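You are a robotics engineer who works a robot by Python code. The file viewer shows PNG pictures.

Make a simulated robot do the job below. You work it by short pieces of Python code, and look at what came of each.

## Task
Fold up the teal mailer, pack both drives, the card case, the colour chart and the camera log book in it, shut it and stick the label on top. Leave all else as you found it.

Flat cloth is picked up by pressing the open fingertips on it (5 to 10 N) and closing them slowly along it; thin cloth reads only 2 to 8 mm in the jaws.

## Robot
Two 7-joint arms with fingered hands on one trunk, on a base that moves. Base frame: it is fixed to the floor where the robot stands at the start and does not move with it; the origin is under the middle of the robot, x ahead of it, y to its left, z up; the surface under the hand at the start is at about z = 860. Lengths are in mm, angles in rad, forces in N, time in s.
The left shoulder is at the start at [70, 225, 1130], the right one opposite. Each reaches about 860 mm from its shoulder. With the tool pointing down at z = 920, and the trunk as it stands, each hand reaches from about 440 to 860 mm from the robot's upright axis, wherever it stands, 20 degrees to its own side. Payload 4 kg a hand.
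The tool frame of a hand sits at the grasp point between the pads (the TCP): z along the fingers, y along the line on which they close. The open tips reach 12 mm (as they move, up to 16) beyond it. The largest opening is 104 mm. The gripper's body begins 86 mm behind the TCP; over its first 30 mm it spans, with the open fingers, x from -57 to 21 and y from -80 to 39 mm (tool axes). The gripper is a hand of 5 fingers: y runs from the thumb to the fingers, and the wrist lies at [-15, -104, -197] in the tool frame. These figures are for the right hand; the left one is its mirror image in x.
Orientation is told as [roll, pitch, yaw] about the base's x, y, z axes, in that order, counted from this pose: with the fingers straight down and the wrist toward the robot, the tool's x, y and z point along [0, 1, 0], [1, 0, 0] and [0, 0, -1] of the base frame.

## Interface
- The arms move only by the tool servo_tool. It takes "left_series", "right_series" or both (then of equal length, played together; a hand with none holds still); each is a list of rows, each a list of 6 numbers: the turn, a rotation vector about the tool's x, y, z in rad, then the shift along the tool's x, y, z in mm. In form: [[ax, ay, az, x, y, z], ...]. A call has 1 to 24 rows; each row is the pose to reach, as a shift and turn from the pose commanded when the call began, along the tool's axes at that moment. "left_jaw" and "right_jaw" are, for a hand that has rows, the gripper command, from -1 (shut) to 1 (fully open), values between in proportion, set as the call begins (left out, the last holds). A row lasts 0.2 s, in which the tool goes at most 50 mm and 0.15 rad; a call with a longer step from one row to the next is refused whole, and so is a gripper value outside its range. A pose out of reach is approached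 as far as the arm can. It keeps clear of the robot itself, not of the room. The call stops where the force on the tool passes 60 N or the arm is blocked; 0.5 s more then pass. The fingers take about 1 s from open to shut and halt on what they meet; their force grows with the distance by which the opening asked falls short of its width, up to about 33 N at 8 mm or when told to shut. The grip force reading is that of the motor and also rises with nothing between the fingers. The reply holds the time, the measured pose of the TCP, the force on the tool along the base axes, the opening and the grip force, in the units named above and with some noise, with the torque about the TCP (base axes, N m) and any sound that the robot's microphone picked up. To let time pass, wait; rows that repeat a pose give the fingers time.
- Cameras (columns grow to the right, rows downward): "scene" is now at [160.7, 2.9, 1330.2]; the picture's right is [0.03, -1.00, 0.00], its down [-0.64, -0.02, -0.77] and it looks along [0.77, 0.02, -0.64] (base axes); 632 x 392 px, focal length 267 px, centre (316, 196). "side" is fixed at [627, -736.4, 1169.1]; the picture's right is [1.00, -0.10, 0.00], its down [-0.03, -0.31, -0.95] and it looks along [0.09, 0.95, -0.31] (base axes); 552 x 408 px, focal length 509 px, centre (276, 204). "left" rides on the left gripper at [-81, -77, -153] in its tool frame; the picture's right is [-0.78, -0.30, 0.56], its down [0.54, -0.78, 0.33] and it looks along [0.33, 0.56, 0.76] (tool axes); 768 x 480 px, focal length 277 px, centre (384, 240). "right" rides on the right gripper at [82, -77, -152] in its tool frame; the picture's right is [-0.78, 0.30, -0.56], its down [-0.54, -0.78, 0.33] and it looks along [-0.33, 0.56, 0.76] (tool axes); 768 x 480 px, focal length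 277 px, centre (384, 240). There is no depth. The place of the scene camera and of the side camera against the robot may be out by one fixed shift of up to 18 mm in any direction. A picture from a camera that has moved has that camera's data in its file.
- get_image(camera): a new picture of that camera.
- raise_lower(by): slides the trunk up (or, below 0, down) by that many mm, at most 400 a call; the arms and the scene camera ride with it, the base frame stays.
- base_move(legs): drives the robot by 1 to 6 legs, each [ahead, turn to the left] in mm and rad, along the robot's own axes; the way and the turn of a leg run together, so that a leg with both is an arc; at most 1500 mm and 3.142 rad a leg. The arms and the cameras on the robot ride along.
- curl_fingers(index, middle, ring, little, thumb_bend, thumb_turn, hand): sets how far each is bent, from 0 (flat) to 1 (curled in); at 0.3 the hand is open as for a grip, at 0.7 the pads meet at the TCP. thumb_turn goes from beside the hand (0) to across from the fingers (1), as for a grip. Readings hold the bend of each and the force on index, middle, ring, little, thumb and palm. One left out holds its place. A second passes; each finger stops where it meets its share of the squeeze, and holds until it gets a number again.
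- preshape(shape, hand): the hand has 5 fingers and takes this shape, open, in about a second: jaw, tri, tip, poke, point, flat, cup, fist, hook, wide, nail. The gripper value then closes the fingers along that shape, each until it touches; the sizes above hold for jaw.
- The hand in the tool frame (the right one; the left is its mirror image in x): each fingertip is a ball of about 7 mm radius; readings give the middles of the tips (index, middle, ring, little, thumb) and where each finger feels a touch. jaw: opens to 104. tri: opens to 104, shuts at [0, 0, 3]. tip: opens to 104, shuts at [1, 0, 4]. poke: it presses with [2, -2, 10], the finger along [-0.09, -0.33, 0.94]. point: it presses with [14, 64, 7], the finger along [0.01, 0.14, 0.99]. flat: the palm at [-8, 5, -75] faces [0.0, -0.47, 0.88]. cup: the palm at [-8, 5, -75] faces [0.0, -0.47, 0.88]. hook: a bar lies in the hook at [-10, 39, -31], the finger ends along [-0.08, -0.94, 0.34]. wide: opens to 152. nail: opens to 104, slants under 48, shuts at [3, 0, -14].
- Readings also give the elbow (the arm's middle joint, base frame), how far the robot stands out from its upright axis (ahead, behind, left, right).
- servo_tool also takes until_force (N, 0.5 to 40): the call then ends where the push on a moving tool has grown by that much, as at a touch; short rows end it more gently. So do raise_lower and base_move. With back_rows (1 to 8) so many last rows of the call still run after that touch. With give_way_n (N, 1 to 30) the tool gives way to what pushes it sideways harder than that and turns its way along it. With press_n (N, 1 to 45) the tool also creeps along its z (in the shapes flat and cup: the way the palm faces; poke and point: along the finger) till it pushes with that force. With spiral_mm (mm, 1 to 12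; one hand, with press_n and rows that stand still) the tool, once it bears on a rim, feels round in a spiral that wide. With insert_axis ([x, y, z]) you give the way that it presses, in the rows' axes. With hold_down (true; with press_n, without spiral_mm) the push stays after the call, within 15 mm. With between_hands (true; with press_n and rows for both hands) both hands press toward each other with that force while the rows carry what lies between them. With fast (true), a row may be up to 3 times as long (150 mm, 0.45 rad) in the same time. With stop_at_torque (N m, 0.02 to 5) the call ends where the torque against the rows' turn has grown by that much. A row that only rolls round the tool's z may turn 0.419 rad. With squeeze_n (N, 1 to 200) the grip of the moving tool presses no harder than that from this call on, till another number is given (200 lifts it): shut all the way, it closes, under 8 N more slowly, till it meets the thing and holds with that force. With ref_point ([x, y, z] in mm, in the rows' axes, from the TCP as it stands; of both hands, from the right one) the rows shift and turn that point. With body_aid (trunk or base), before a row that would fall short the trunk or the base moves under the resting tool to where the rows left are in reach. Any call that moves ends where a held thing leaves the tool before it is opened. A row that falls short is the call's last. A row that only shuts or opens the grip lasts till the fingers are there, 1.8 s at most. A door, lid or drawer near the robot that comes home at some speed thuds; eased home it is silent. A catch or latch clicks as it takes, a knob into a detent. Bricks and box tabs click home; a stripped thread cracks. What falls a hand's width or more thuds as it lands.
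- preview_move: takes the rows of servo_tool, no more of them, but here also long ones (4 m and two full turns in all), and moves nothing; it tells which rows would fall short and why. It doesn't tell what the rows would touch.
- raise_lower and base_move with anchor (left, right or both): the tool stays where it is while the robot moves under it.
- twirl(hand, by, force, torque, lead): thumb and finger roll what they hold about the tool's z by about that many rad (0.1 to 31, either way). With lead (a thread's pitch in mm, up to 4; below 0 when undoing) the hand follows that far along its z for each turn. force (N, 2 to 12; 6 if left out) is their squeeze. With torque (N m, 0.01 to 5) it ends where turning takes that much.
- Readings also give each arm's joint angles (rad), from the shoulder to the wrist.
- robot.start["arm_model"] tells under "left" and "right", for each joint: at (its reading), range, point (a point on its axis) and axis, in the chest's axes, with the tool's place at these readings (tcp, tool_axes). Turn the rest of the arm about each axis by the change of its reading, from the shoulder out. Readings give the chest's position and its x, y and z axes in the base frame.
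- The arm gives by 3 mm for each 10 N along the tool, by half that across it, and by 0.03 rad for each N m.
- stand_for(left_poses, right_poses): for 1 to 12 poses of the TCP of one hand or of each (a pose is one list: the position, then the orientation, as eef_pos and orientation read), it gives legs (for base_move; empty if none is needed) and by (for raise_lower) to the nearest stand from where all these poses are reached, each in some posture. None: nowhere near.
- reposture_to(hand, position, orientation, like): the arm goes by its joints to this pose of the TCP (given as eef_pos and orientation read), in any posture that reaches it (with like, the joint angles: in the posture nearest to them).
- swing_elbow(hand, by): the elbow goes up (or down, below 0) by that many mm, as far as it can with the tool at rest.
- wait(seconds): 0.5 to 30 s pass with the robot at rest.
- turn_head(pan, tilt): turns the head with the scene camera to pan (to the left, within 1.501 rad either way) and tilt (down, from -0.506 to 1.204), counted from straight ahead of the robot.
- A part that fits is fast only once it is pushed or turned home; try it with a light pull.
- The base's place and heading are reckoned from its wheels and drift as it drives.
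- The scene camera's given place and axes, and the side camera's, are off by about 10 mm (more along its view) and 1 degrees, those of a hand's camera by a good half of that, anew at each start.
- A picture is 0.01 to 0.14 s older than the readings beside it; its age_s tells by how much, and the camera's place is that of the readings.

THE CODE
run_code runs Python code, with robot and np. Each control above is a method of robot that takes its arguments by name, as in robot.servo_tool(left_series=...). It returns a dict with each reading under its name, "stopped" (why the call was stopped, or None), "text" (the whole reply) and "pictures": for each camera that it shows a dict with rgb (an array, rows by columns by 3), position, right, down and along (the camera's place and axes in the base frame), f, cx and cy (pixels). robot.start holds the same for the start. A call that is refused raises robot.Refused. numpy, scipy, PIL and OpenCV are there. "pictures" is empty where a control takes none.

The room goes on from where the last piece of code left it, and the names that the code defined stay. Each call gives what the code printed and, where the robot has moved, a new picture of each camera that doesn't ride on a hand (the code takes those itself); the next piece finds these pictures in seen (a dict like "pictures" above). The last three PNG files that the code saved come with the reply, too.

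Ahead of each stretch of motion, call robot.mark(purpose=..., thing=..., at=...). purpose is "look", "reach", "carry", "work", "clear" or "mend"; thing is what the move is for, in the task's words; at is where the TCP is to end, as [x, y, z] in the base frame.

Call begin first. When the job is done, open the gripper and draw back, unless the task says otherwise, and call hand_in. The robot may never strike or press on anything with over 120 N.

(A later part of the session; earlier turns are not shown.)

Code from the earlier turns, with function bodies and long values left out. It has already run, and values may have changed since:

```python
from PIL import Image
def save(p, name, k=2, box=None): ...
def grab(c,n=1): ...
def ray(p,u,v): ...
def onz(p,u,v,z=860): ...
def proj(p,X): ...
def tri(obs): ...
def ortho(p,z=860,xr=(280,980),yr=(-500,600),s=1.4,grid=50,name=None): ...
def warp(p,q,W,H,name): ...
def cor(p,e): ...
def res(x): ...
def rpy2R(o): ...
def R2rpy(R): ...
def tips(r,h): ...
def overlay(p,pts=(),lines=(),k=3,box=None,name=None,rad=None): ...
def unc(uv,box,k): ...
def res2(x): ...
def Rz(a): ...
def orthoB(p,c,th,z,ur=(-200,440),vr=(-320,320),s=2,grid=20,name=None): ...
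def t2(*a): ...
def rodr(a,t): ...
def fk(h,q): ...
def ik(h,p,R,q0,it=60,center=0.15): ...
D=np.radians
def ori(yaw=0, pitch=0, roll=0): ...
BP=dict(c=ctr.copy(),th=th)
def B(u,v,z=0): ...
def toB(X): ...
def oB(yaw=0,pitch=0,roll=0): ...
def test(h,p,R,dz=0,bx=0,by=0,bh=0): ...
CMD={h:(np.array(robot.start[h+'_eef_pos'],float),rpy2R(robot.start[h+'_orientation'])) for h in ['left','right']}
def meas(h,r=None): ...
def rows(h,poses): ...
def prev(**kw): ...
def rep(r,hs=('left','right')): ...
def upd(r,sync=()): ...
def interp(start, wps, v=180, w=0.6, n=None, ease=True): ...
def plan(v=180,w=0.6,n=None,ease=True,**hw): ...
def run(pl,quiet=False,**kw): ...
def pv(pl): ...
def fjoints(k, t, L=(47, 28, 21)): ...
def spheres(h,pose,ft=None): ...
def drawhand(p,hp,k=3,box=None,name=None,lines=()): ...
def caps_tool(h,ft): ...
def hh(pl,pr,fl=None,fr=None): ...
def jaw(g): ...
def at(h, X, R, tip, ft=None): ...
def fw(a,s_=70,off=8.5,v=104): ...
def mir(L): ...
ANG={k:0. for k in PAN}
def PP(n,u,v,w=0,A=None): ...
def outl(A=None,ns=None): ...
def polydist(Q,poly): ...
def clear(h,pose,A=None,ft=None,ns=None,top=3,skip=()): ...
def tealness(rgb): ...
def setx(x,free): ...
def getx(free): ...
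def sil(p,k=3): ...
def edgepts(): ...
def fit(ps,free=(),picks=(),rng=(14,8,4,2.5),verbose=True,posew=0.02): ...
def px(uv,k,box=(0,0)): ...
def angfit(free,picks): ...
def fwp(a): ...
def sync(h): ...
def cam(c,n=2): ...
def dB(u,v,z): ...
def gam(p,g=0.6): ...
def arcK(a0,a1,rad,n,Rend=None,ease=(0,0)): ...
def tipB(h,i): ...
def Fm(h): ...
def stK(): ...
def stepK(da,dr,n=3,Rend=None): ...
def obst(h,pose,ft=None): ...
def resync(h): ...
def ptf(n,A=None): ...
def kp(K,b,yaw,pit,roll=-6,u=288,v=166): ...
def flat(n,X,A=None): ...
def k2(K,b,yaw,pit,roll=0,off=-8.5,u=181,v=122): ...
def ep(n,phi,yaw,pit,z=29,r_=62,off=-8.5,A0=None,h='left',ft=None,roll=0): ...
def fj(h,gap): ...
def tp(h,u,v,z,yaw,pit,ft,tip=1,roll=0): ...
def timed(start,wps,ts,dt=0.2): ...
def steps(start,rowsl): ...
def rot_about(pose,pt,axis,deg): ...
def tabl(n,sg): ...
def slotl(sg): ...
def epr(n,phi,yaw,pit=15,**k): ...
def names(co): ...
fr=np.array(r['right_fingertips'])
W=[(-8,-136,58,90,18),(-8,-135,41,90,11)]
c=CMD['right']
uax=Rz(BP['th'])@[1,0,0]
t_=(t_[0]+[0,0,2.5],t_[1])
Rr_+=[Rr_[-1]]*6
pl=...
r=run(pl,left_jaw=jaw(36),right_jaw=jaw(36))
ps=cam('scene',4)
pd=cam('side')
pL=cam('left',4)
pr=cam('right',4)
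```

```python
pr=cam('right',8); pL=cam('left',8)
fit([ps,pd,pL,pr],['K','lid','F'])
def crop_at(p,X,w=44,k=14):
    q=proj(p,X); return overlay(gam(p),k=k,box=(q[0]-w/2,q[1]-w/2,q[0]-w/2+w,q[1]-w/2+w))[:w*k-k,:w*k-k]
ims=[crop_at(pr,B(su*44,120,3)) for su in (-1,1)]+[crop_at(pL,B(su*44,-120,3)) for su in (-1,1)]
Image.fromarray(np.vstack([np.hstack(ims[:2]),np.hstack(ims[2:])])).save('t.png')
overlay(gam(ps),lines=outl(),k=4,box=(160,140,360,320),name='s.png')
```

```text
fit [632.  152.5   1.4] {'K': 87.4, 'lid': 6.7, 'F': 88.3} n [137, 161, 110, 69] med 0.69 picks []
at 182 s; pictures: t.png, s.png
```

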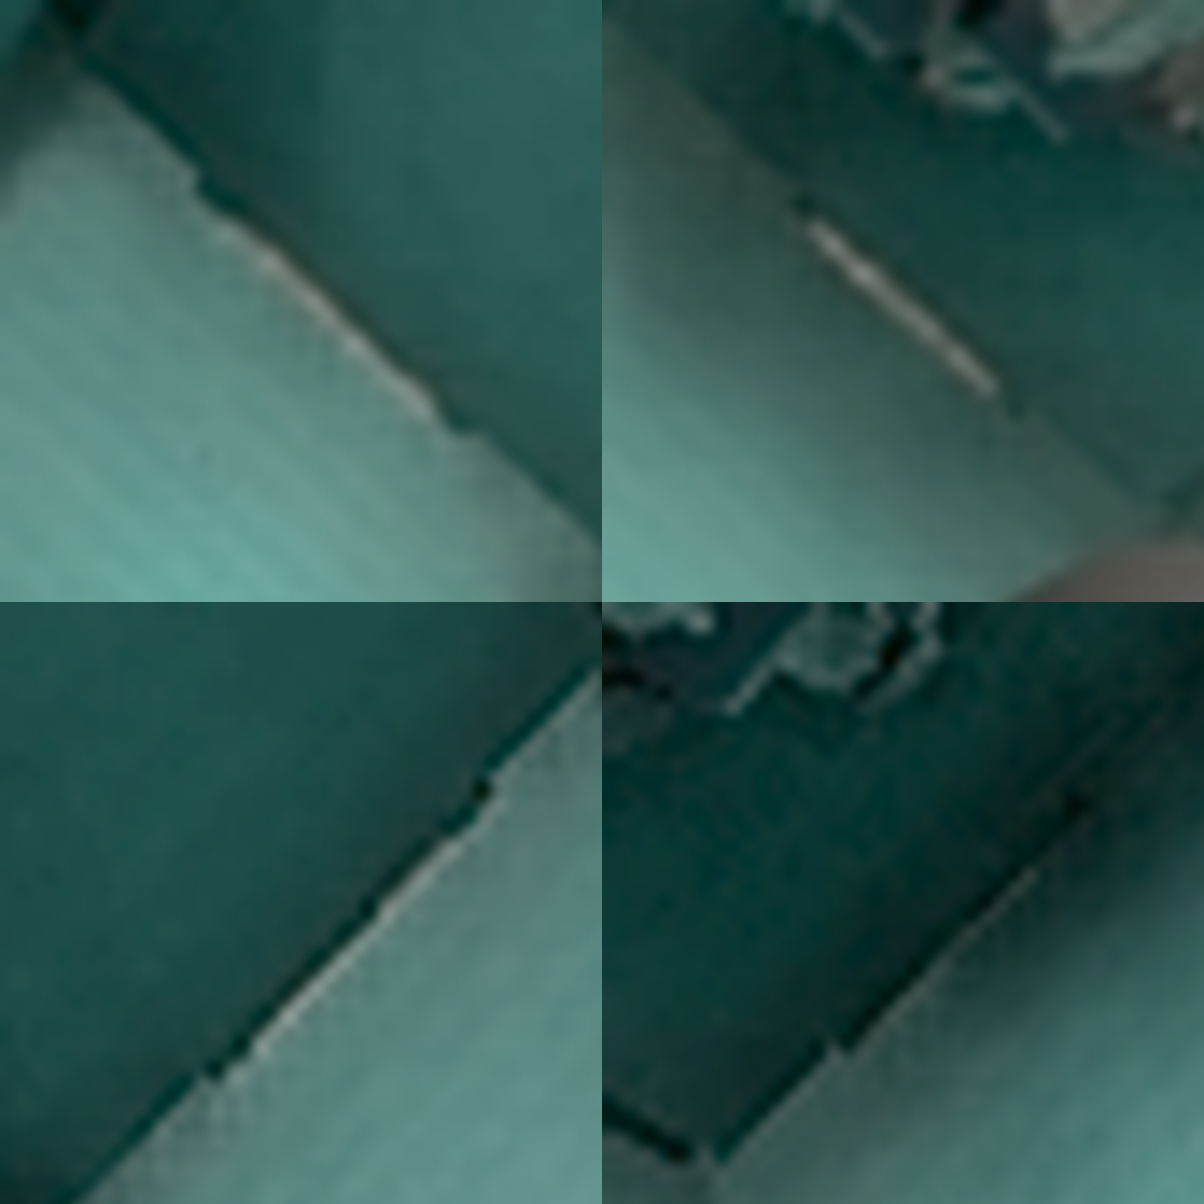

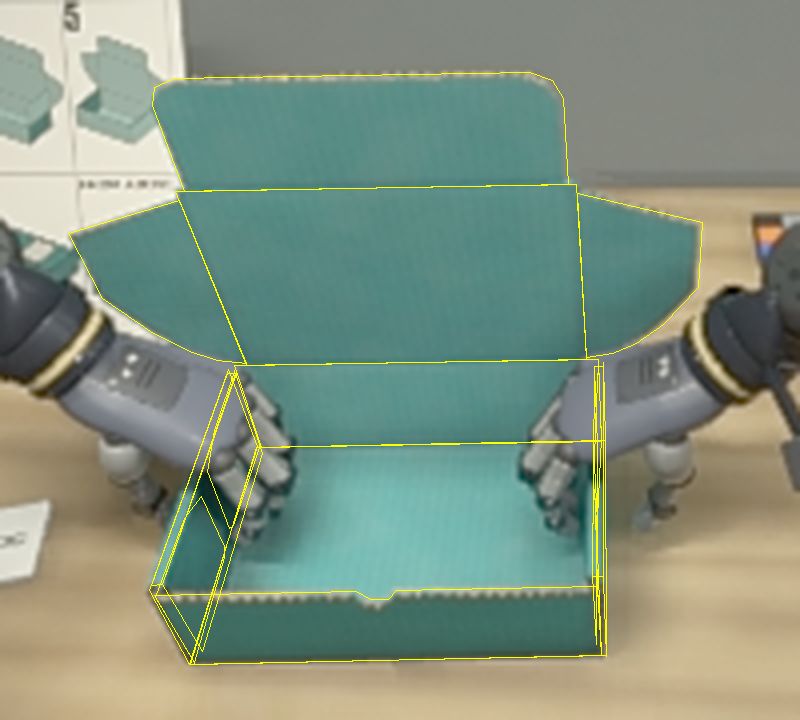

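```python
ps=cam('scene',6); pd=cam('side',4)
IT={'footage':dict(c=np.array([822.,-156]),a=70.,w=53,l=95,t=11),'cards':dict(c=np.array([758.,-265]),a=0.,w=50,l=74,t=9),'chart':dict(c=np.array([938.,-147]),a=0.,w=65,l=99,t=8),'log':dict(c=np.array([618.,452]),a=14.,w=56,l=101,t=7),'backup':dict(c=np.array([657.,612]),a=0.,w=56,l=96,t=11)}
def corners(n,z=None):
    o=IT[n]; Rm=Rz(D(o['a'])); z=860+o['t'] if z is None else z
    return [np.r_[o['c'],z]+Rm@[sx*o['w']/2,sy*o['l']/2,0] for sx,sy in ((-1,-1),(-1,1),(1,1),(1,-1),(-1,-1))]
ln=[corners(n) for n in IT]
overlay(pd,lines=ln,k=5,box=(310,240,520,360),name='d.png'); overlay(ps,lines=ln,k=7,box=(65,240,185,305),name='s.png')
for nm,h,yaw in (('chart','right',0),('footage','right',70),('cards','right',0),('log','left',14),('backup','left',0)):
    for bx in (190,205):
        q,e,mg,pts=test(h,np.r_[IT[nm]['c'],871],ori(yaw),dz=170,bx=bx,by=-2); print(nm,bx,q.round(2),round(e,1),round(mg,2),pts[3].round())
for h,v in (('left',47),('right',-47)):
    for z in (13,115):
        q,e,mg,pts=test(h,B(-8,v,z),oB(0),dz=170,bx=195,by=-2); print(h,z,q.round(2),round(e,1),round(mg,2),pts[3].round())
```

```text
chart 190 [ 1.06  0.17 -1.12  0.62  0.66 -0.78  0.57] 0.0 0.57 [ 550. -264. 1146.]
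chart 205 [ 1.02  0.23 -1.13  0.77  0.61 -0.83  0.65] 0.0 0.63 [ 557. -285. 1137.]
footage 190 [ 0.92  0.44 -0.98  0.94  1.51 -1.04 -1.04] 0.0 0.84 [ 510. -354. 1123.]
footage 205 [ 0.89  0.49 -1.    1.04  1.5  -1.03 -0.99] 0.0 0.89 [ 514. -368. 1120.]
cards 190 [ 0.69  0.86 -1.07  1.67  0.51 -0.95  0.91] 0.0 0.84 [ 412. -466. 1128.]
cards 205 [ 0.66  0.89 -1.07  1.73  0.49 -0.96  0.95] 0.0 0.79 [ 418. -473. 1130.]
log 190 [ 0.03  1.43 -0.69  1.9   0.43 -0.64  1.27] 0.0 0.62 [ 277.  548. 1240.]
log 205 [ 0.01  1.48 -0.73  1.93  0.35 -0.62  1.37] 0.0 0.58 [ 290.  550. 1255.]
backup 190 [-0.03  0.99  0.12  1.21  1.3  -0.85 -0.5 ] 0.0 1.12 [ 274.  500. 1120.]
backup 205 [-0.11  0.97  0.22  1.25  1.27 -0.87 -0.51] 0.0 1.04 [ 274.  497. 1114.]
left 13 [ 0.5   0.95 -1.18  2.14  0.19 -1.22  1.3 ] 0.0 0.37 [ 371.  481. 1122.]
left 115 [ 0.85  1.05 -1.29  2.35  0.46 -1.39  1.34] 0.0 0.16 [ 404.  500. 1185.]
right 13 [ 0.86  0.05 -1.59  1.64  0.22 -1.57  1.58] 0.0 0.43 [ 516. -222. 1084.]
right 115 [ 1.31  0.02 -1.75  1.82  0.65 -1.63  1.83] 0.0 0.38 [ 583. -214. 1211.]
at 182 s; pictures: d.png, s.png
```

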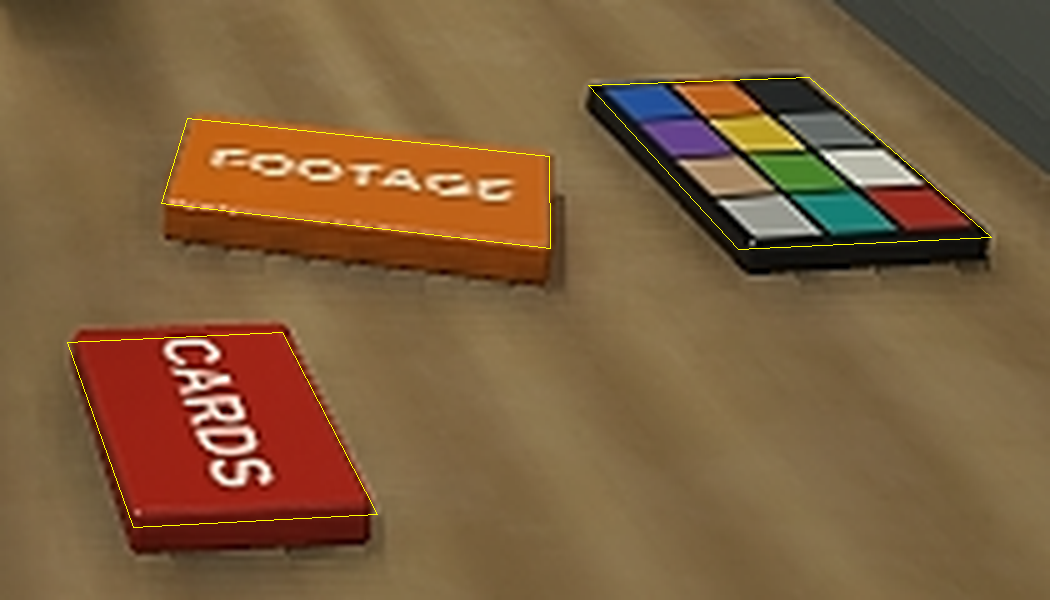

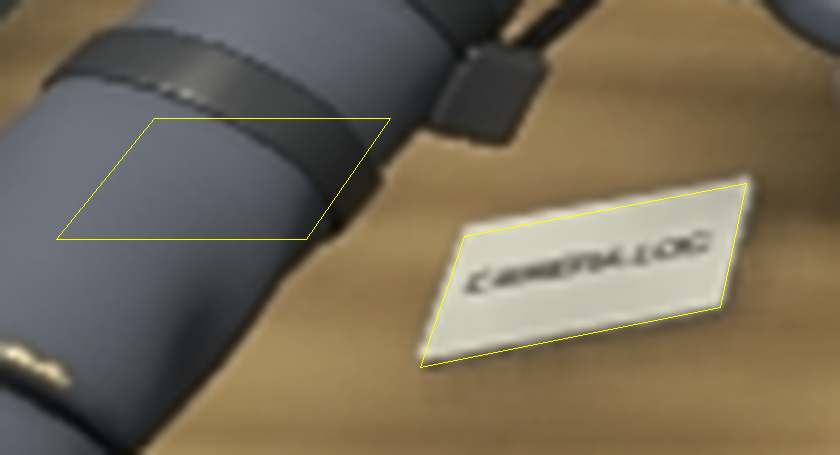

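```python
cl=CMD['left']; cr=CMD['right']
L=timed(cl,[(cl[0]+[-6,0,76],ori(-90,0)),(np.array([590,400,978.]),ori(-55)),(np.array([532,606,925.]),ori(0))],[.8,1.7,3.4])
Rr_=timed(cr,[(cr[0]+[-6,0,76],ori(90,3)),(np.array([612,-100,978.]),ori(55)),(np.array([700,-190,955.]),ori(15)),(np.array([810,-182,925.]),ori(0))],[.8,1.7,2.6,3.4])
print(steps(cl,L),steps(cr,Rr_))
fL=fj('left',78); fR=fj('right',87)
print([clear('left',q,None,fL,top=1)[0] for q in L[1::2]]); print([clear('right',q,None,fR,top=1)[0] for q in Rr_[1::2]]); print([obst('right',q,fR)[0] for q in Rr_[7::3]])
pl={'left':L,'right':Rr_}
if pv(pl):
    robot.mark(purpose='reach',thing='BACKUP drive (left hand) and colour chart (right hand)',at=[938.,-141.,871.])
    r=run(pl,left_jaw=jaw(78),right_jaw=jaw(87))
    if not r['stopped']:
        r=upd(robot.base_move(legs=[[118,0]])); rep(r); print(r['robot x, y, heading'],r['chest position'])
        print([(meas(h)[0]-CMD[h][0]).round(1) for h in ('left','right')])
    ps=cam('scene',4); pd=cam('side'); pL=cam('left'); pr=cam('right')
    overlay(ps,lines=outl()+ln,k=2,name='s.png'); overlay(gam(pL),lines=ln,k=1.5,name='l.png'); overlay(gam(pr),lines=ln,k=1.5,name='r.png')
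```

```text
(np.float64(35.9), np.float64(0.17)) (np.float64(37.8), np.float64(0.175))
[(29, 'WL', 'arm'), (32, 'lid', 'palm'), (15, 'IL', 'md3'), (47, 'WL', 'lt2'), (99, 'table', 'md3'), (84, 'table', 'md3'), (66, 'table', 'md3'), (53, 'table', 'md3')]
[(29, 'WR', 'palm'), (30, 'WR', 'palm'), (19, 'IR', 'md3'), (41, 'WR', 'lt2'), (72, 'WR', 'ix1'), (88, 'table', 'md3'), (73, 'table', 'md3'), (48, 'WR', 'cam')]
[(90, 'disp', 'th3'), (72, 'disp', 'th3'), (61, 'footage', 'md3'), (39, 'footage', 'md3')]
every row is in reach
Traceback (most recent call last):
  File "code95", line 11, in <module>
    r=run(pl,left_jaw=jaw(78),right_jaw=jaw(87))
  File "code10", line 42, in run
    r=robot.servo_tool(**{h+'_series':rows(h,ps[a:b]) for h,ps in pl.items()},**kw); upd(r)
Refused: row 7 steps farther than a row can; nothing moved
at 182 s; pictures: scene, side
```

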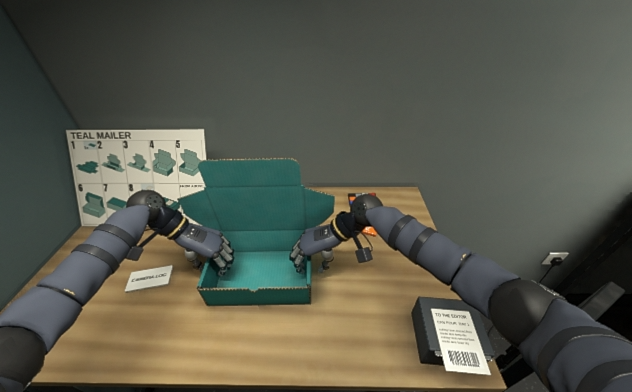

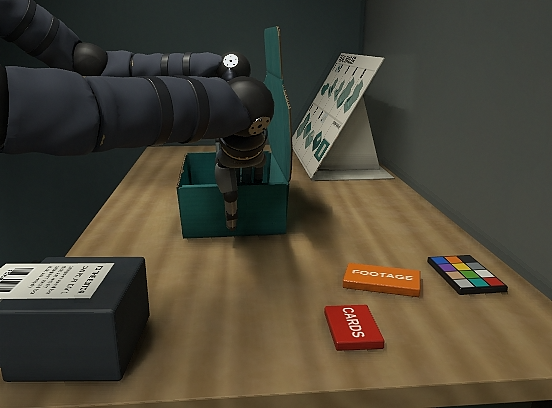

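```python
L=timed(cl,[(cl[0]+[-6,0,76],ori(-87,0)),(np.array([590,400,978.]),ori(-56)),(np.array([532,606,925.]),ori(0))],[.8,1.8,3.8])
Rr_=timed(cr,[(cr[0]+[-6,0,76],ori(87,3)),(np.array([612,-100,978.]),ori(55)),(np.array([700,-190,955.]),ori(22)),(np.array([810,-182,925.]),ori(0))],[.8,1.8,2.8,3.8])
print(steps(cl,L),steps(cr,Rr_))
print(min(clear('left',q,None,fL,top=1)[0] for q in L),min(clear('right',q,None,fR,top=1)[0] for q in Rr_))
pl={'left':L,'right':Rr_}
if pv(pl):
    robot.mark(purpose='reach',thing='BACKUP drive (left hand) and colour chart (right hand)',at=[938.,-141.,871.])
    r=run(pl,left_jaw=jaw(78),right_jaw=jaw(87))
    if not r['stopped']:
        r=upd(robot.base_move(legs=[[118,0]])); rep(r); print(r['robot x, y, heading'],r['chest position'])
        print([(meas(h)[0]-CMD[h][0]).round(1) for h in ('left','right')])
    ps=cam('scene',4); pd=cam('side'); pL=cam('left'); pr=cam('right')
    overlay(ps,lines=outl()+ln,k=2,name='s.png'); overlay(gam(pL),lines=ln,k=1.5,name='l.png'); overlay(gam(pr),lines=ln,k=1.5,name='r.png')
```

```text
(np.float64(32.8), np.float64(0.13)) (np.float64(32.9), np.float64(0.135))
(16, 'IL', 'md3') (20, 'IR', 'md3')
every row is in reach
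!! lag left [1.1 0.9 6.3]
t 186.2 stopped: None
L B [-87.9 456.7  71.3] rpy [-0.1 -0.1 -0.1] F(B) [ 0.2 -0.7  0.5] gap 76.1 ff [0.0, 0.0, 0.0, 0.1, 0.0, 0.0] q [-0.2  1.2  0.1  1.4  1.4 -0.8 -0.3]
R B [ 167.7 -338.6   64.1] rpy [0.2 0.2 0.3] F(B) [0.5 0.5 0. ] gap 87.3 ff [0.0, 0.0, 0.0, 0.0, 0.0, 0.1] q [ 1.   0.3 -1.   0.9  0.6 -1.   0.5]
  > left joints allow a turn about the tool's z of: [1.222, -3.142]
  > right joints allow a turn about the tool's z of: [1.047, -0.873]
t 188.0 stopped: None
L B [ 31.1 455.2  72.1] rpy [-0.1 -0.1 -0.2] F(B) [ 0.3 -0.3  0.6] gap 76.1 ff [0.1, 0.0, 0.0, 0.0, 0.0, 0.0] q [-0.2  1.2  0.1  1.4  1.4 -0.8 -0.3]
R B [ 284.7 -341.2   64.2] rpy [0.2 0.1 0.3] F(B) [-0.8  0.  -0.4] gap 87.3 ff [0.1, 0.1, 0.0, 0.1, 0.1, 0.1] q [ 1.   0.3 -1.   0.9  0.6 -1.   0.5]
[188.3, 0.5, -0.005] [189.2, 1.0, 1299.0]
[array([120.1,   2.3,   7.1]), array([114.8,   0.3,  -0.8])]
at 188 s; pictures: scene, side, s.png, l.png, r.png
```

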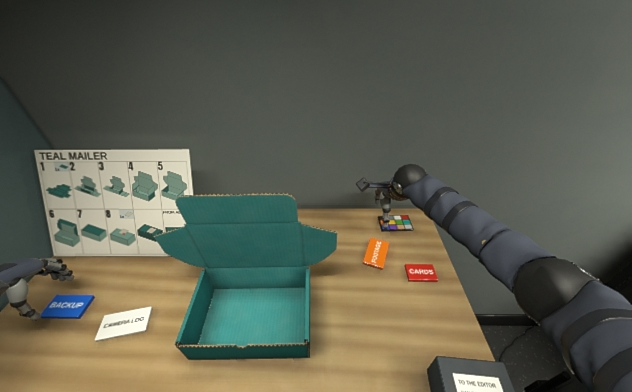

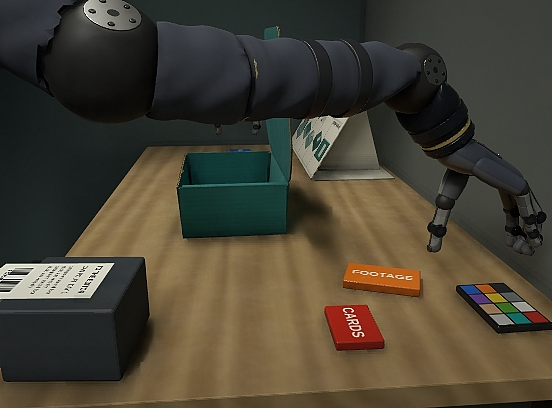

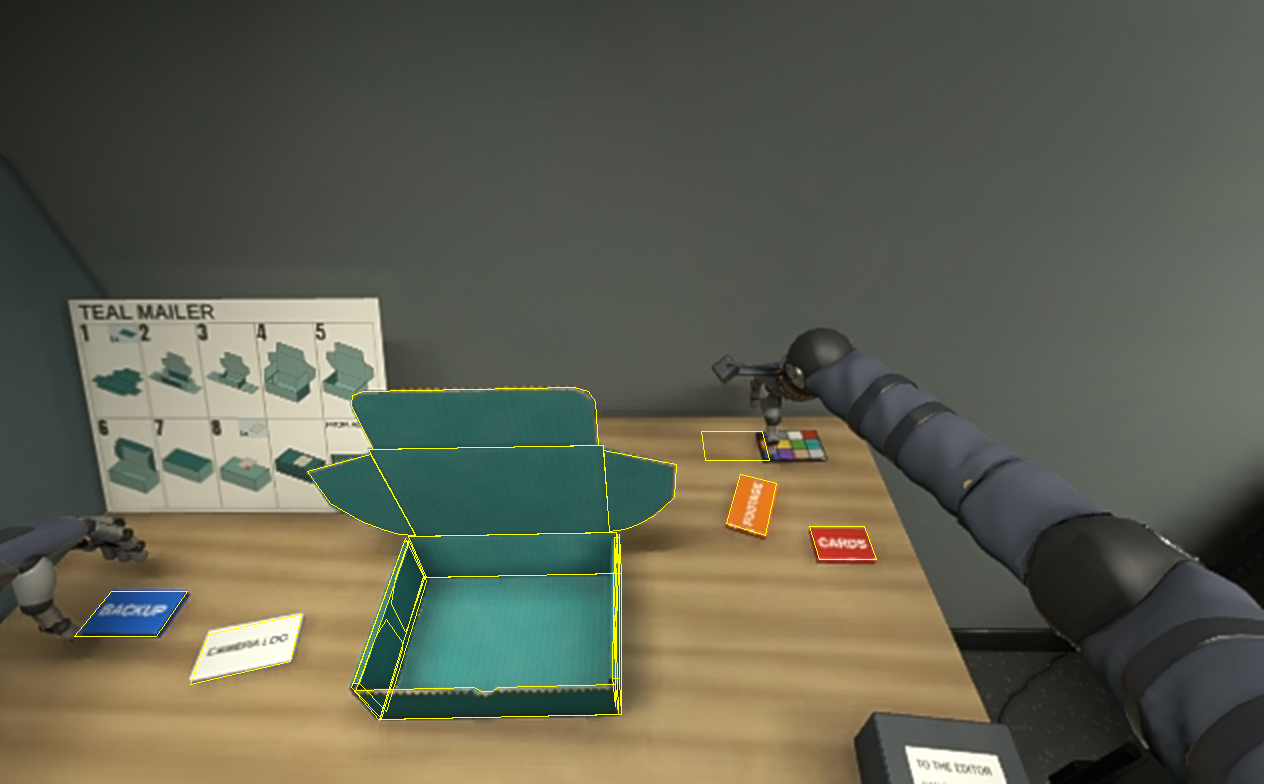

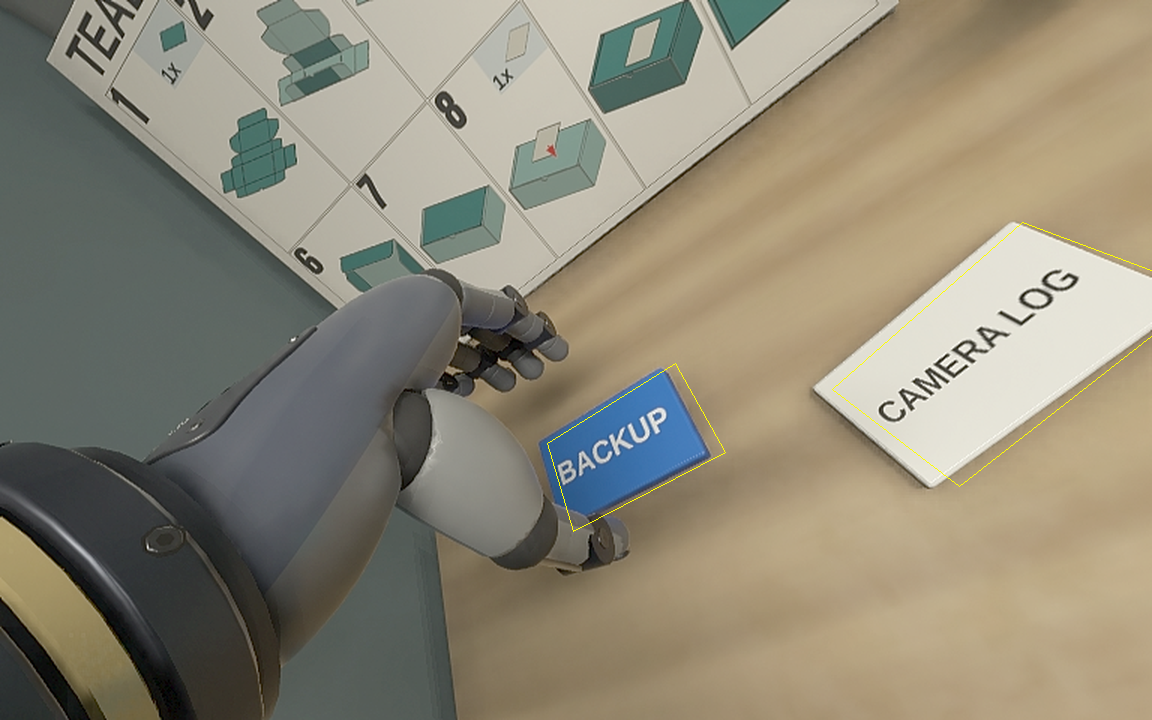

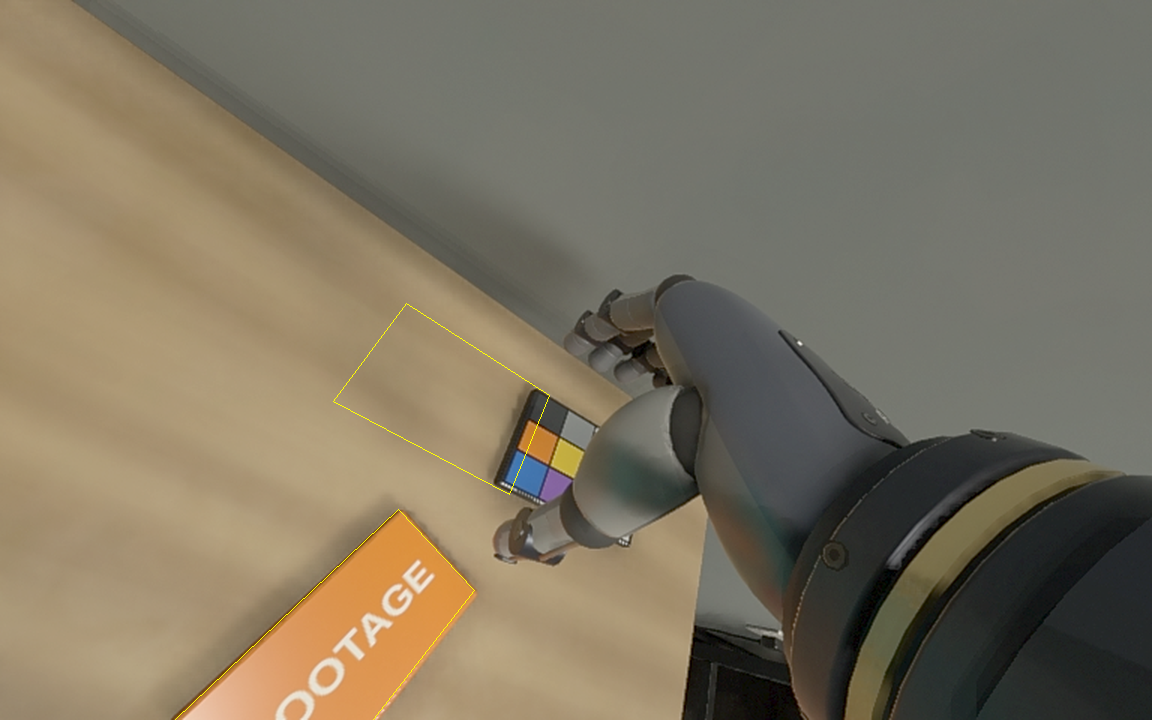

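```python
resync('left'); resync('right')
pr=cam('right',4); pL=cam('left',4); pd=cam('side',4); ps=cam('scene',4)
overlay(gam(pr),k=8,box=(315,245,435,375),name='r.png'); overlay(gam(pL),k=7,box=(350,235,490,365),name='l.png'); overlay(gam(pd),k=8,box=(445,275,552,345),name='d.png')
```

```text
at 188 s; pictures: r.png, l.png, d.png
```

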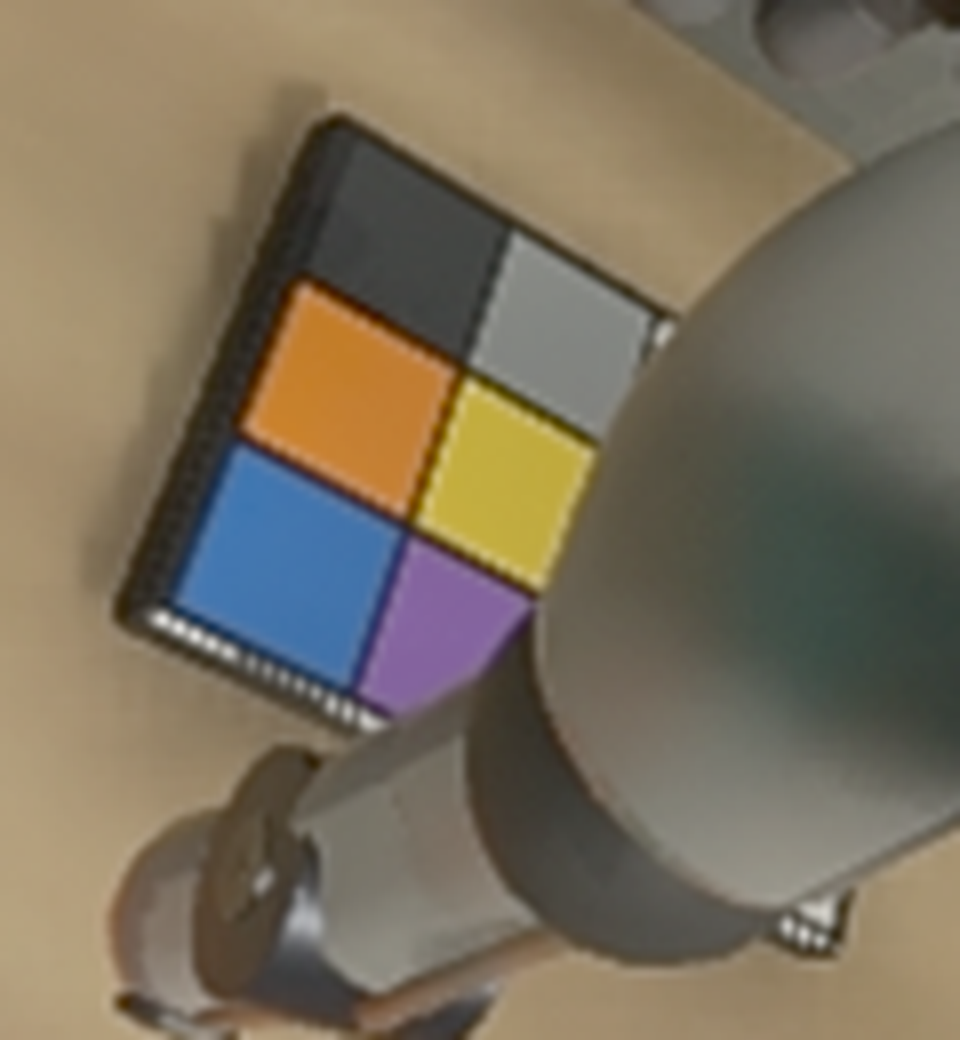

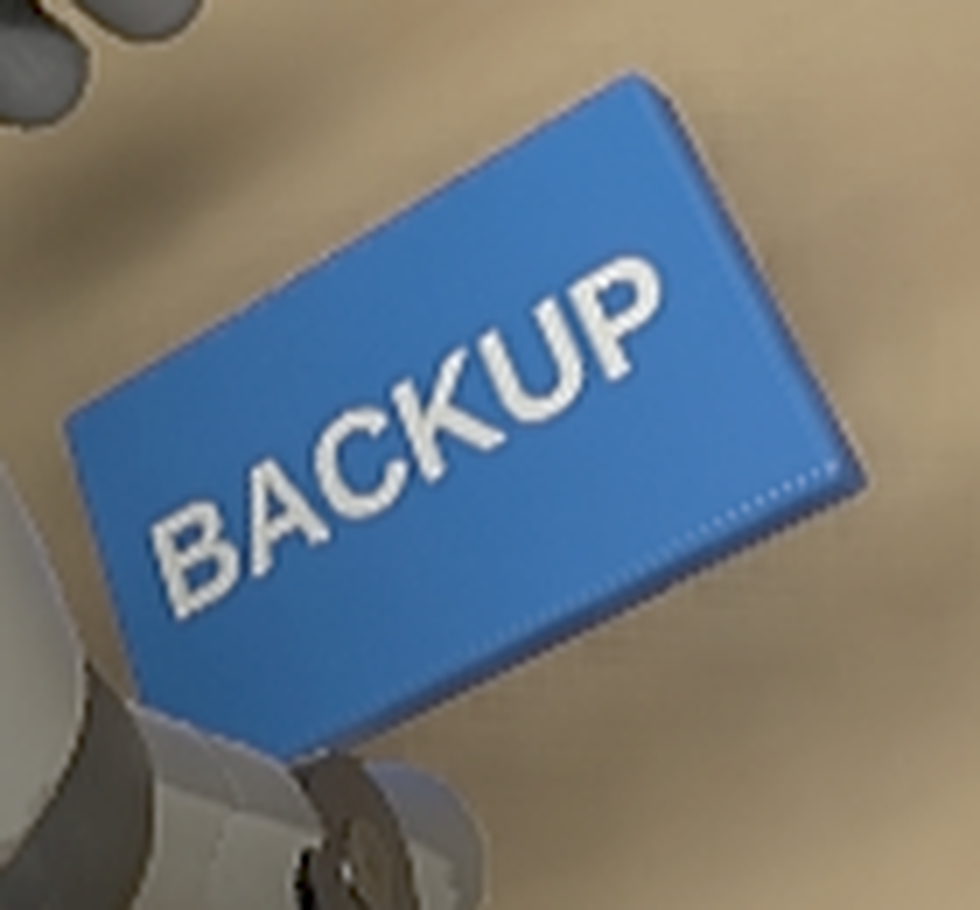

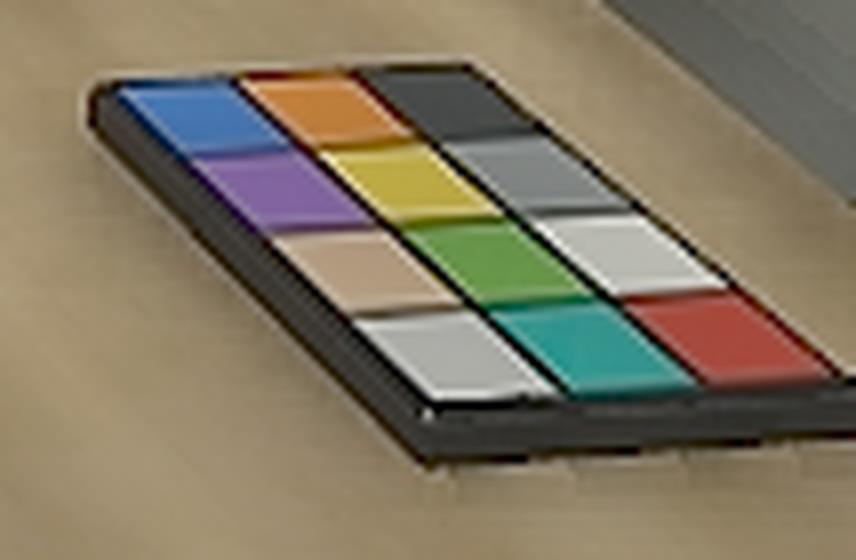

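```python
def P3(p,uv,k,box,z): q=px(uv,k,box); return onz(p,q[0],q[1],z)
bx=(315,245,435,375)
print('chart',[P3(pr,uv,8,bx,z).round(1) for uv,z in (((345,112),868),((108,622),860),((838,962),866),((678,315),868))])
bx=(445,275,552,345)
print('chart side',[P3(pd,uv,8,bx,z).round(1) for uv,z in (((88,82),868),((475,62),868),((422,468),860))])
bx=(350,235,490,365)
print('backup',[P3(pL,uv,7,bx,z).round(1) for uv,z in (((58,418),870),((638,62),870),((870,490),860),((290,764),860))])
print('log',[P3(pL,uv,1.5,(0,0),z).round(1) for uv,z in (((812,388),867),((1012,221),867),((932,490),861))])
print('footage',[P3(pr,uv,1.5,(0,0),z).round(1) for uv,z in (((399,509),871),((476,591),871))],np.round(corners('footage')[:4],1))
print(meas('left')[0],meas('right')[0])
```

```text
chart [array([ 970.1, -187.1,  868. ]), array([ 908.2, -188.3,  860. ]), array([ 910.9, -286.6,  866. ]), array([ 971.5, -238.3,  868. ])]
chart side [array([ 908.7, -184.6,  868. ]), array([ 972.4, -183.7,  868. ]), array([ 912.9, -282.5,  860. ])]
backup [array([690.1, 667.1, 870. ]), array([689. , 571.7, 870. ]), array([632.7, 573.5, 860. ]), array([635.9, 654.9, 860. ])]
log [array([637.5, 514.4, 867. ]), array([659.7, 411.6, 867. ]), array([581. , 501.5, 861. ])]
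footage [array([ 875.8, -147.7,  871. ]), array([ 857.5, -198.4,  871. ])] [[ 857.6 -197.1  871. ]
 [ 768.3 -164.7  871. ]
 [ 786.4 -114.9  871. ]
 [ 875.7 -147.3  871. ]]
[652.1 608.3 932.1] [ 924.8 -181.7  924.2]
at 188 s; pictures: none, as the robot has not moved
```

```python
IT['chart'].update(c=np.array([940.7,-237]),a=1.6,w=62.5); IT['backup'].update(c=np.array([662.,620]),a=-1.3); IT['log'].update(c=np.array([620.3,456.5]),a=12.2,w=58,l=105)
def gp(n,h,z,off=6):
    o=IT[n]; Rg=ori(o['a']); return (np.r_[o['c'],860+z]+Rg[:,0]*(off if h=='right' else -off),Rg)
gr=gp('chart','right',11.3); gl=gp('backup','left',12.5)
L=timed(CMD['left'],[(gl[0]+[0,0,30],gl[1]),gl],[.7,1.4]); Rr_=timed(CMD['right'],[(gr[0]+[0,0,26],gr[1]),gr],[.7,1.4])
print(obst('right',gr,fj('right',76)))
pl={'left':L,'right':Rr_}
if pv(pl):
    robot.mark(purpose='reach',thing='colour chart (right hand) and BACKUP drive (left hand)',at=[float(x) for x in gr[0]])
    r=run(pl,right_jaw=jaw(77))
    print(tips(r,'left').round(1)[[0,1,4]],tips(r,'right').round(1)[[0,1,4]])
    pL=cam('left'); pr=cam('right'); ln=[corners(n) for n in IT]
    overlay(gam(pL),lines=ln,k=3,box=(280,160,560,420),name='l.png'); overlay(gam(pr),lines=ln,k=3,box=(220,160,500,420),name='r.png')
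```

```text
[(8, 'wall', 'rg2'), (22, 'chart', 'ix3')]
every row is in reach
t 190.4 stopped: None
L B [ 40.4 461.1  11.3] rpy [-0.2 -0.1 -1. ] F(B) [ 1.2 -0.1  0. ] gap 76.7 ff [0.0, 0.5, 0.0, 0.0, 0.0, 0.0] q [-0.   1.1 -0.   1.2  1.4 -0.8 -0.5]
R B [ 300.7 -391.9   10.8] rpy [ 0.1 -0.1  1.5] F(B) [0.9 1.2 1.1] gap 75.3 ff [0.0, 1.9, 0.1, 0.1, 0.0, 0.1] q [ 1.   0.3 -0.9  0.6  0.7 -0.7  0.3]
  > left_touch: [-, [7.2, 46.9, 11.9], -, -, -]
  > right_touch: [-, [-9.6, 46.1, 12.1], -, -, -]
  > left joints allow a turn about the tool's z of: [0.873, -2.793]
  > right joints allow a turn about the tool's z of: [0.698, -0.175]
[[706.9 607.8 867.3]
 [707.1 624.7 867.5]
 [614.3 615.7 868. ]] [[ 986.6 -225.1  867.1]
 [ 986.9 -241.6  866.6]
 [ 896.4 -232.3  867.9]]
at 190 s; pictures: scene, side, l.png, r.png
```

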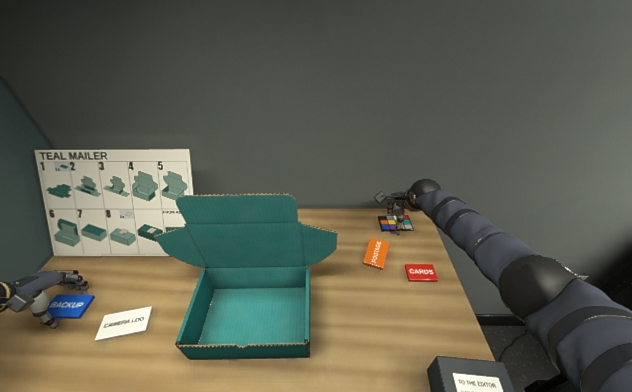

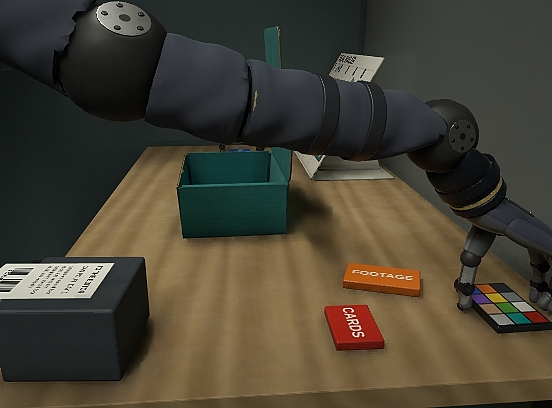

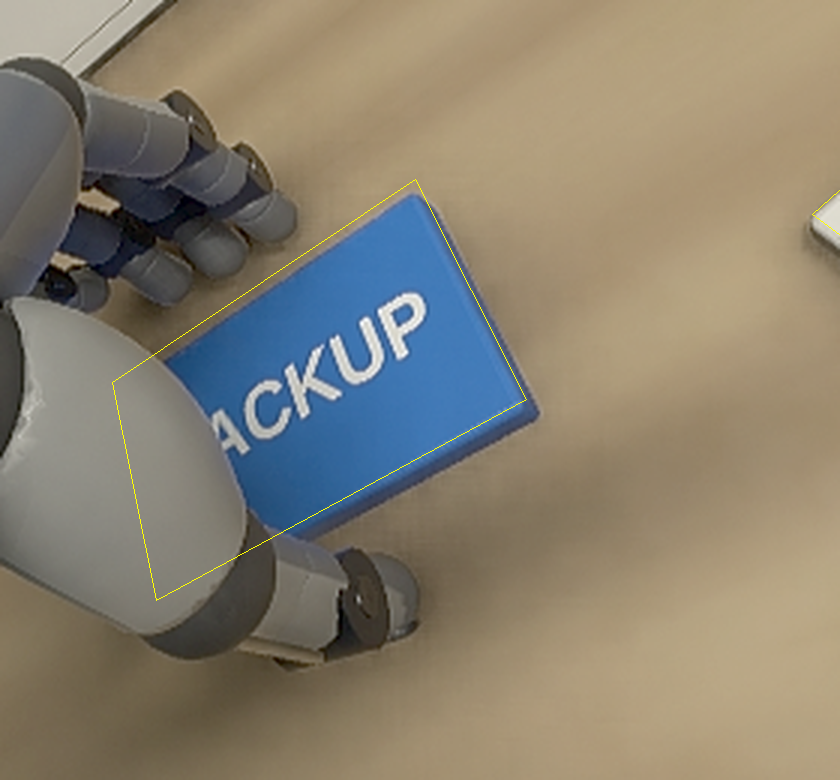

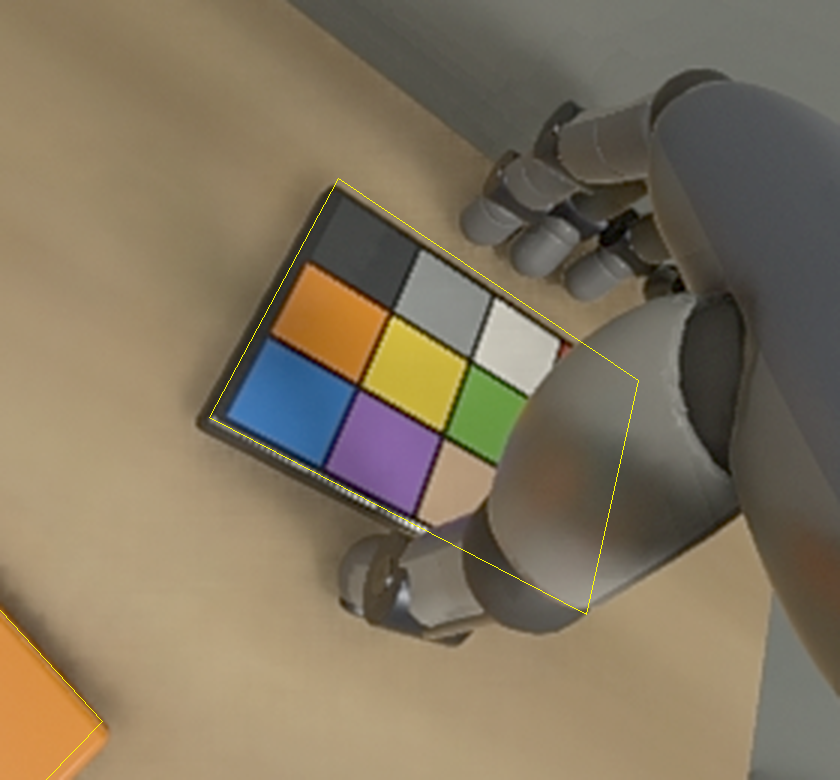

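```python
r=run({'left':[CMD['left']],'right':[CMD['right']]},left_jaw=-1,right_jaw=-1,squeeze_n=14)
print(tips(r,'left').round(1)[[0,1,4]],tips(r,'right').round(1)[[0,1,4]])
fit([cam('scene',3)],['K','lid'])
cl=CMD['left']; cr=CMD['right']
pL1=(B(-8,46,112),oB(0)); pL2=(B(-8,46,14.5),oB(0))
L=timed(cl,[(cl[0]+[-3,-8,42],cl[1]),(np.array([626,420,978.]),oB(0)),(B(-8,62,114),oB(0)),(B(-8,46,70),oB(0)),pL2],[.6,1.8,3.1,3.6,4.6])
Rr_=timed(cr,[(cr[0]+[-8,0,42],cr[1]),(np.array([790,-222,955.]),oB(0)),(np.array([660,-190,975.]),oB(0)),(np.array([630,-120,976.]),oB(0))],[.6,1.7,3.0,4.6])
print(steps(cl,L),steps(cr,Rr_))
print([clear('left',q,top=1)[0] for q in L[7::2]],min(clear('right',q,top=1)[0] for q in Rr_[3:]),min(hh(a_,b_) for a_,b_ in zip(L,Rr_)))
pl={'left':L,'right':Rr_}; ok=pv(pl)
```

```text
t 192.1 stopped: None
L B [ 40.4 460.9  11.6] rpy [-0.1 -0.1 -1.1] F(B) [ 0.3 -0.6  1.2] gap 51.0 ff [1.8, 2.8, 1.3, 0.0, 5.1, 0.0] q [-0.   1.1 -0.   1.2  1.4 -0.8 -0.5]
R B [ 300.4 -392.3   11.6] rpy [0.1 0.  1.4] F(B) [ 1.5 -0.4  2.7] gap 58.5 ff [8.7, 4.6, 1.8, 0.1, 14.0, 0.1] q [ 1.   0.3 -0.9  0.6  0.7 -0.7  0.3]
  > left_mean force: [0.16, -0.01, 1.0]
  > left_touch: [[-6.1, 24.9, 3.9], [9.6, 26.6, 6.7], [27.1, 24.2, -0.7], -, [0.3, -31.2, 2.9]]
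  > right_mean force: [0.49, 0.19, 2.23]
  > right_touch: [[7.3, 33.6, 5.7], [-10.9, 34.2, 4.6], [-27.4, 33.3, 2.9], -, [0.6, -31.3, 3.3]]
  > left joints allow a turn about the tool's z of: [0.873, -2.793]
  > right joints allow a turn about the tool's z of: [0.698, -0.175]
[[691.8 607.5 868.2]
 [691.6 624.8 867.7]
 [623.9 614.  868.2]] [[ 979.2 -225.8  867.1]
 [ 979.8 -242.6  868.9]
 [ 907.  -232.2  868.6]]
fit [633.  153.2   1.3] {'K': 86.6, 'lid': 8.9} n [258] med 0.21 picks []
(np.float64(41.4), np.float64(0.011)) (np.float64(33.8), np.float64(0.001))
[(98, 'WL', 'ix1'), (37, 'WL', 'ix1'), (24, 'WL', 'ix1'), (24, 'IL', 'rg3'), (27, 'lid', 'ix1'), (21, 'F', 'th2'), (19, 'F', 'th2'), (5, 'base', 'md3')] (51, 'table', 'ix3') (142, 'cam', 'cam')
every row is in reach
at 192 s; pictures: scene, side
```

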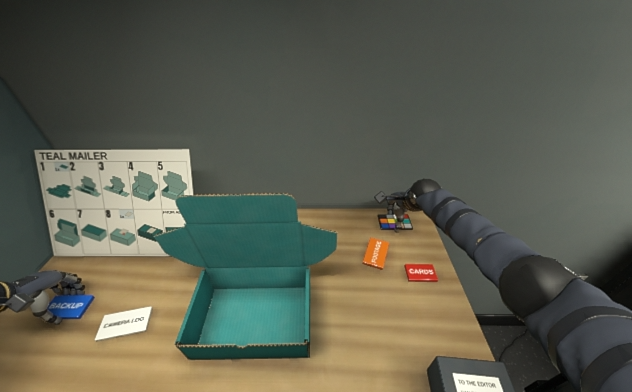

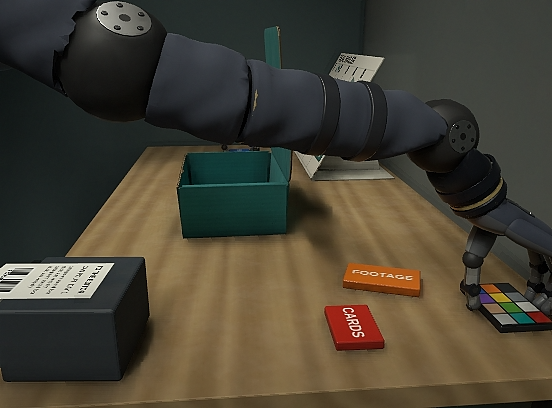

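```python
robot.mark(purpose='carry',thing='BACKUP drive',at=[float(x) for x in pL2[0]])
r=run(pl)
print(toB(tips(r,'left')).round(1)[[0,1,4]])
pL=cam('left',3); pr=cam('right'); ps=cam('scene')
overlay(gam(pL),k=2,name='l.png'); overlay(gam(pr),k=1.5,name='r.png')
```

```text
t 197.2 stopped: None
L B [-7.1 46.9 15. ] rpy [ 0.  -0.1  1.4] F(B) [-0.3 -0.4  2. ] gap 47.8 ff [7.6, 4.8, 2.0, 0.1, 14.6, 0.0] q [ 0.1  0.7 -0.6  2.1  0.1 -1.3  0.9]
R B [  -9.4 -274.6  114.4] rpy [0.2 0.1 1.6] F(B) [-0.1 -0.4 -1. ] gap 58.0 ff [7.7, 4.0, 1.4, 0.0, 13.3, 0.0] q [ 0.6  0.7 -1.   2.3  0.3 -1.6  1.1]
  > left_touch: [[-6.5, 24.5, 4.3], [10.5, 26.0, 3.9], [28.0, 24.0, -0.7], -, [0.2, -31.0, 3.4]]
  > right_touch: [[6.6, 34.1, 4.1], [-10.8, 33.3, 4.4], [-28.0, 33.6, 3.9], -, [0.2, -31.2, 2.1]]
  > left joints allow a turn about the tool's z of: [4.189, -1.396]
  > right joints allow a turn about the tool's z of: [0.524, -4.363]
[[ 22.7  40.4  11.3]
 [ 23.   58.2  11.1]
 [-43.1  46.4  12.3]]
at 197 s; pictures: scene, side, l.png, r.png
```

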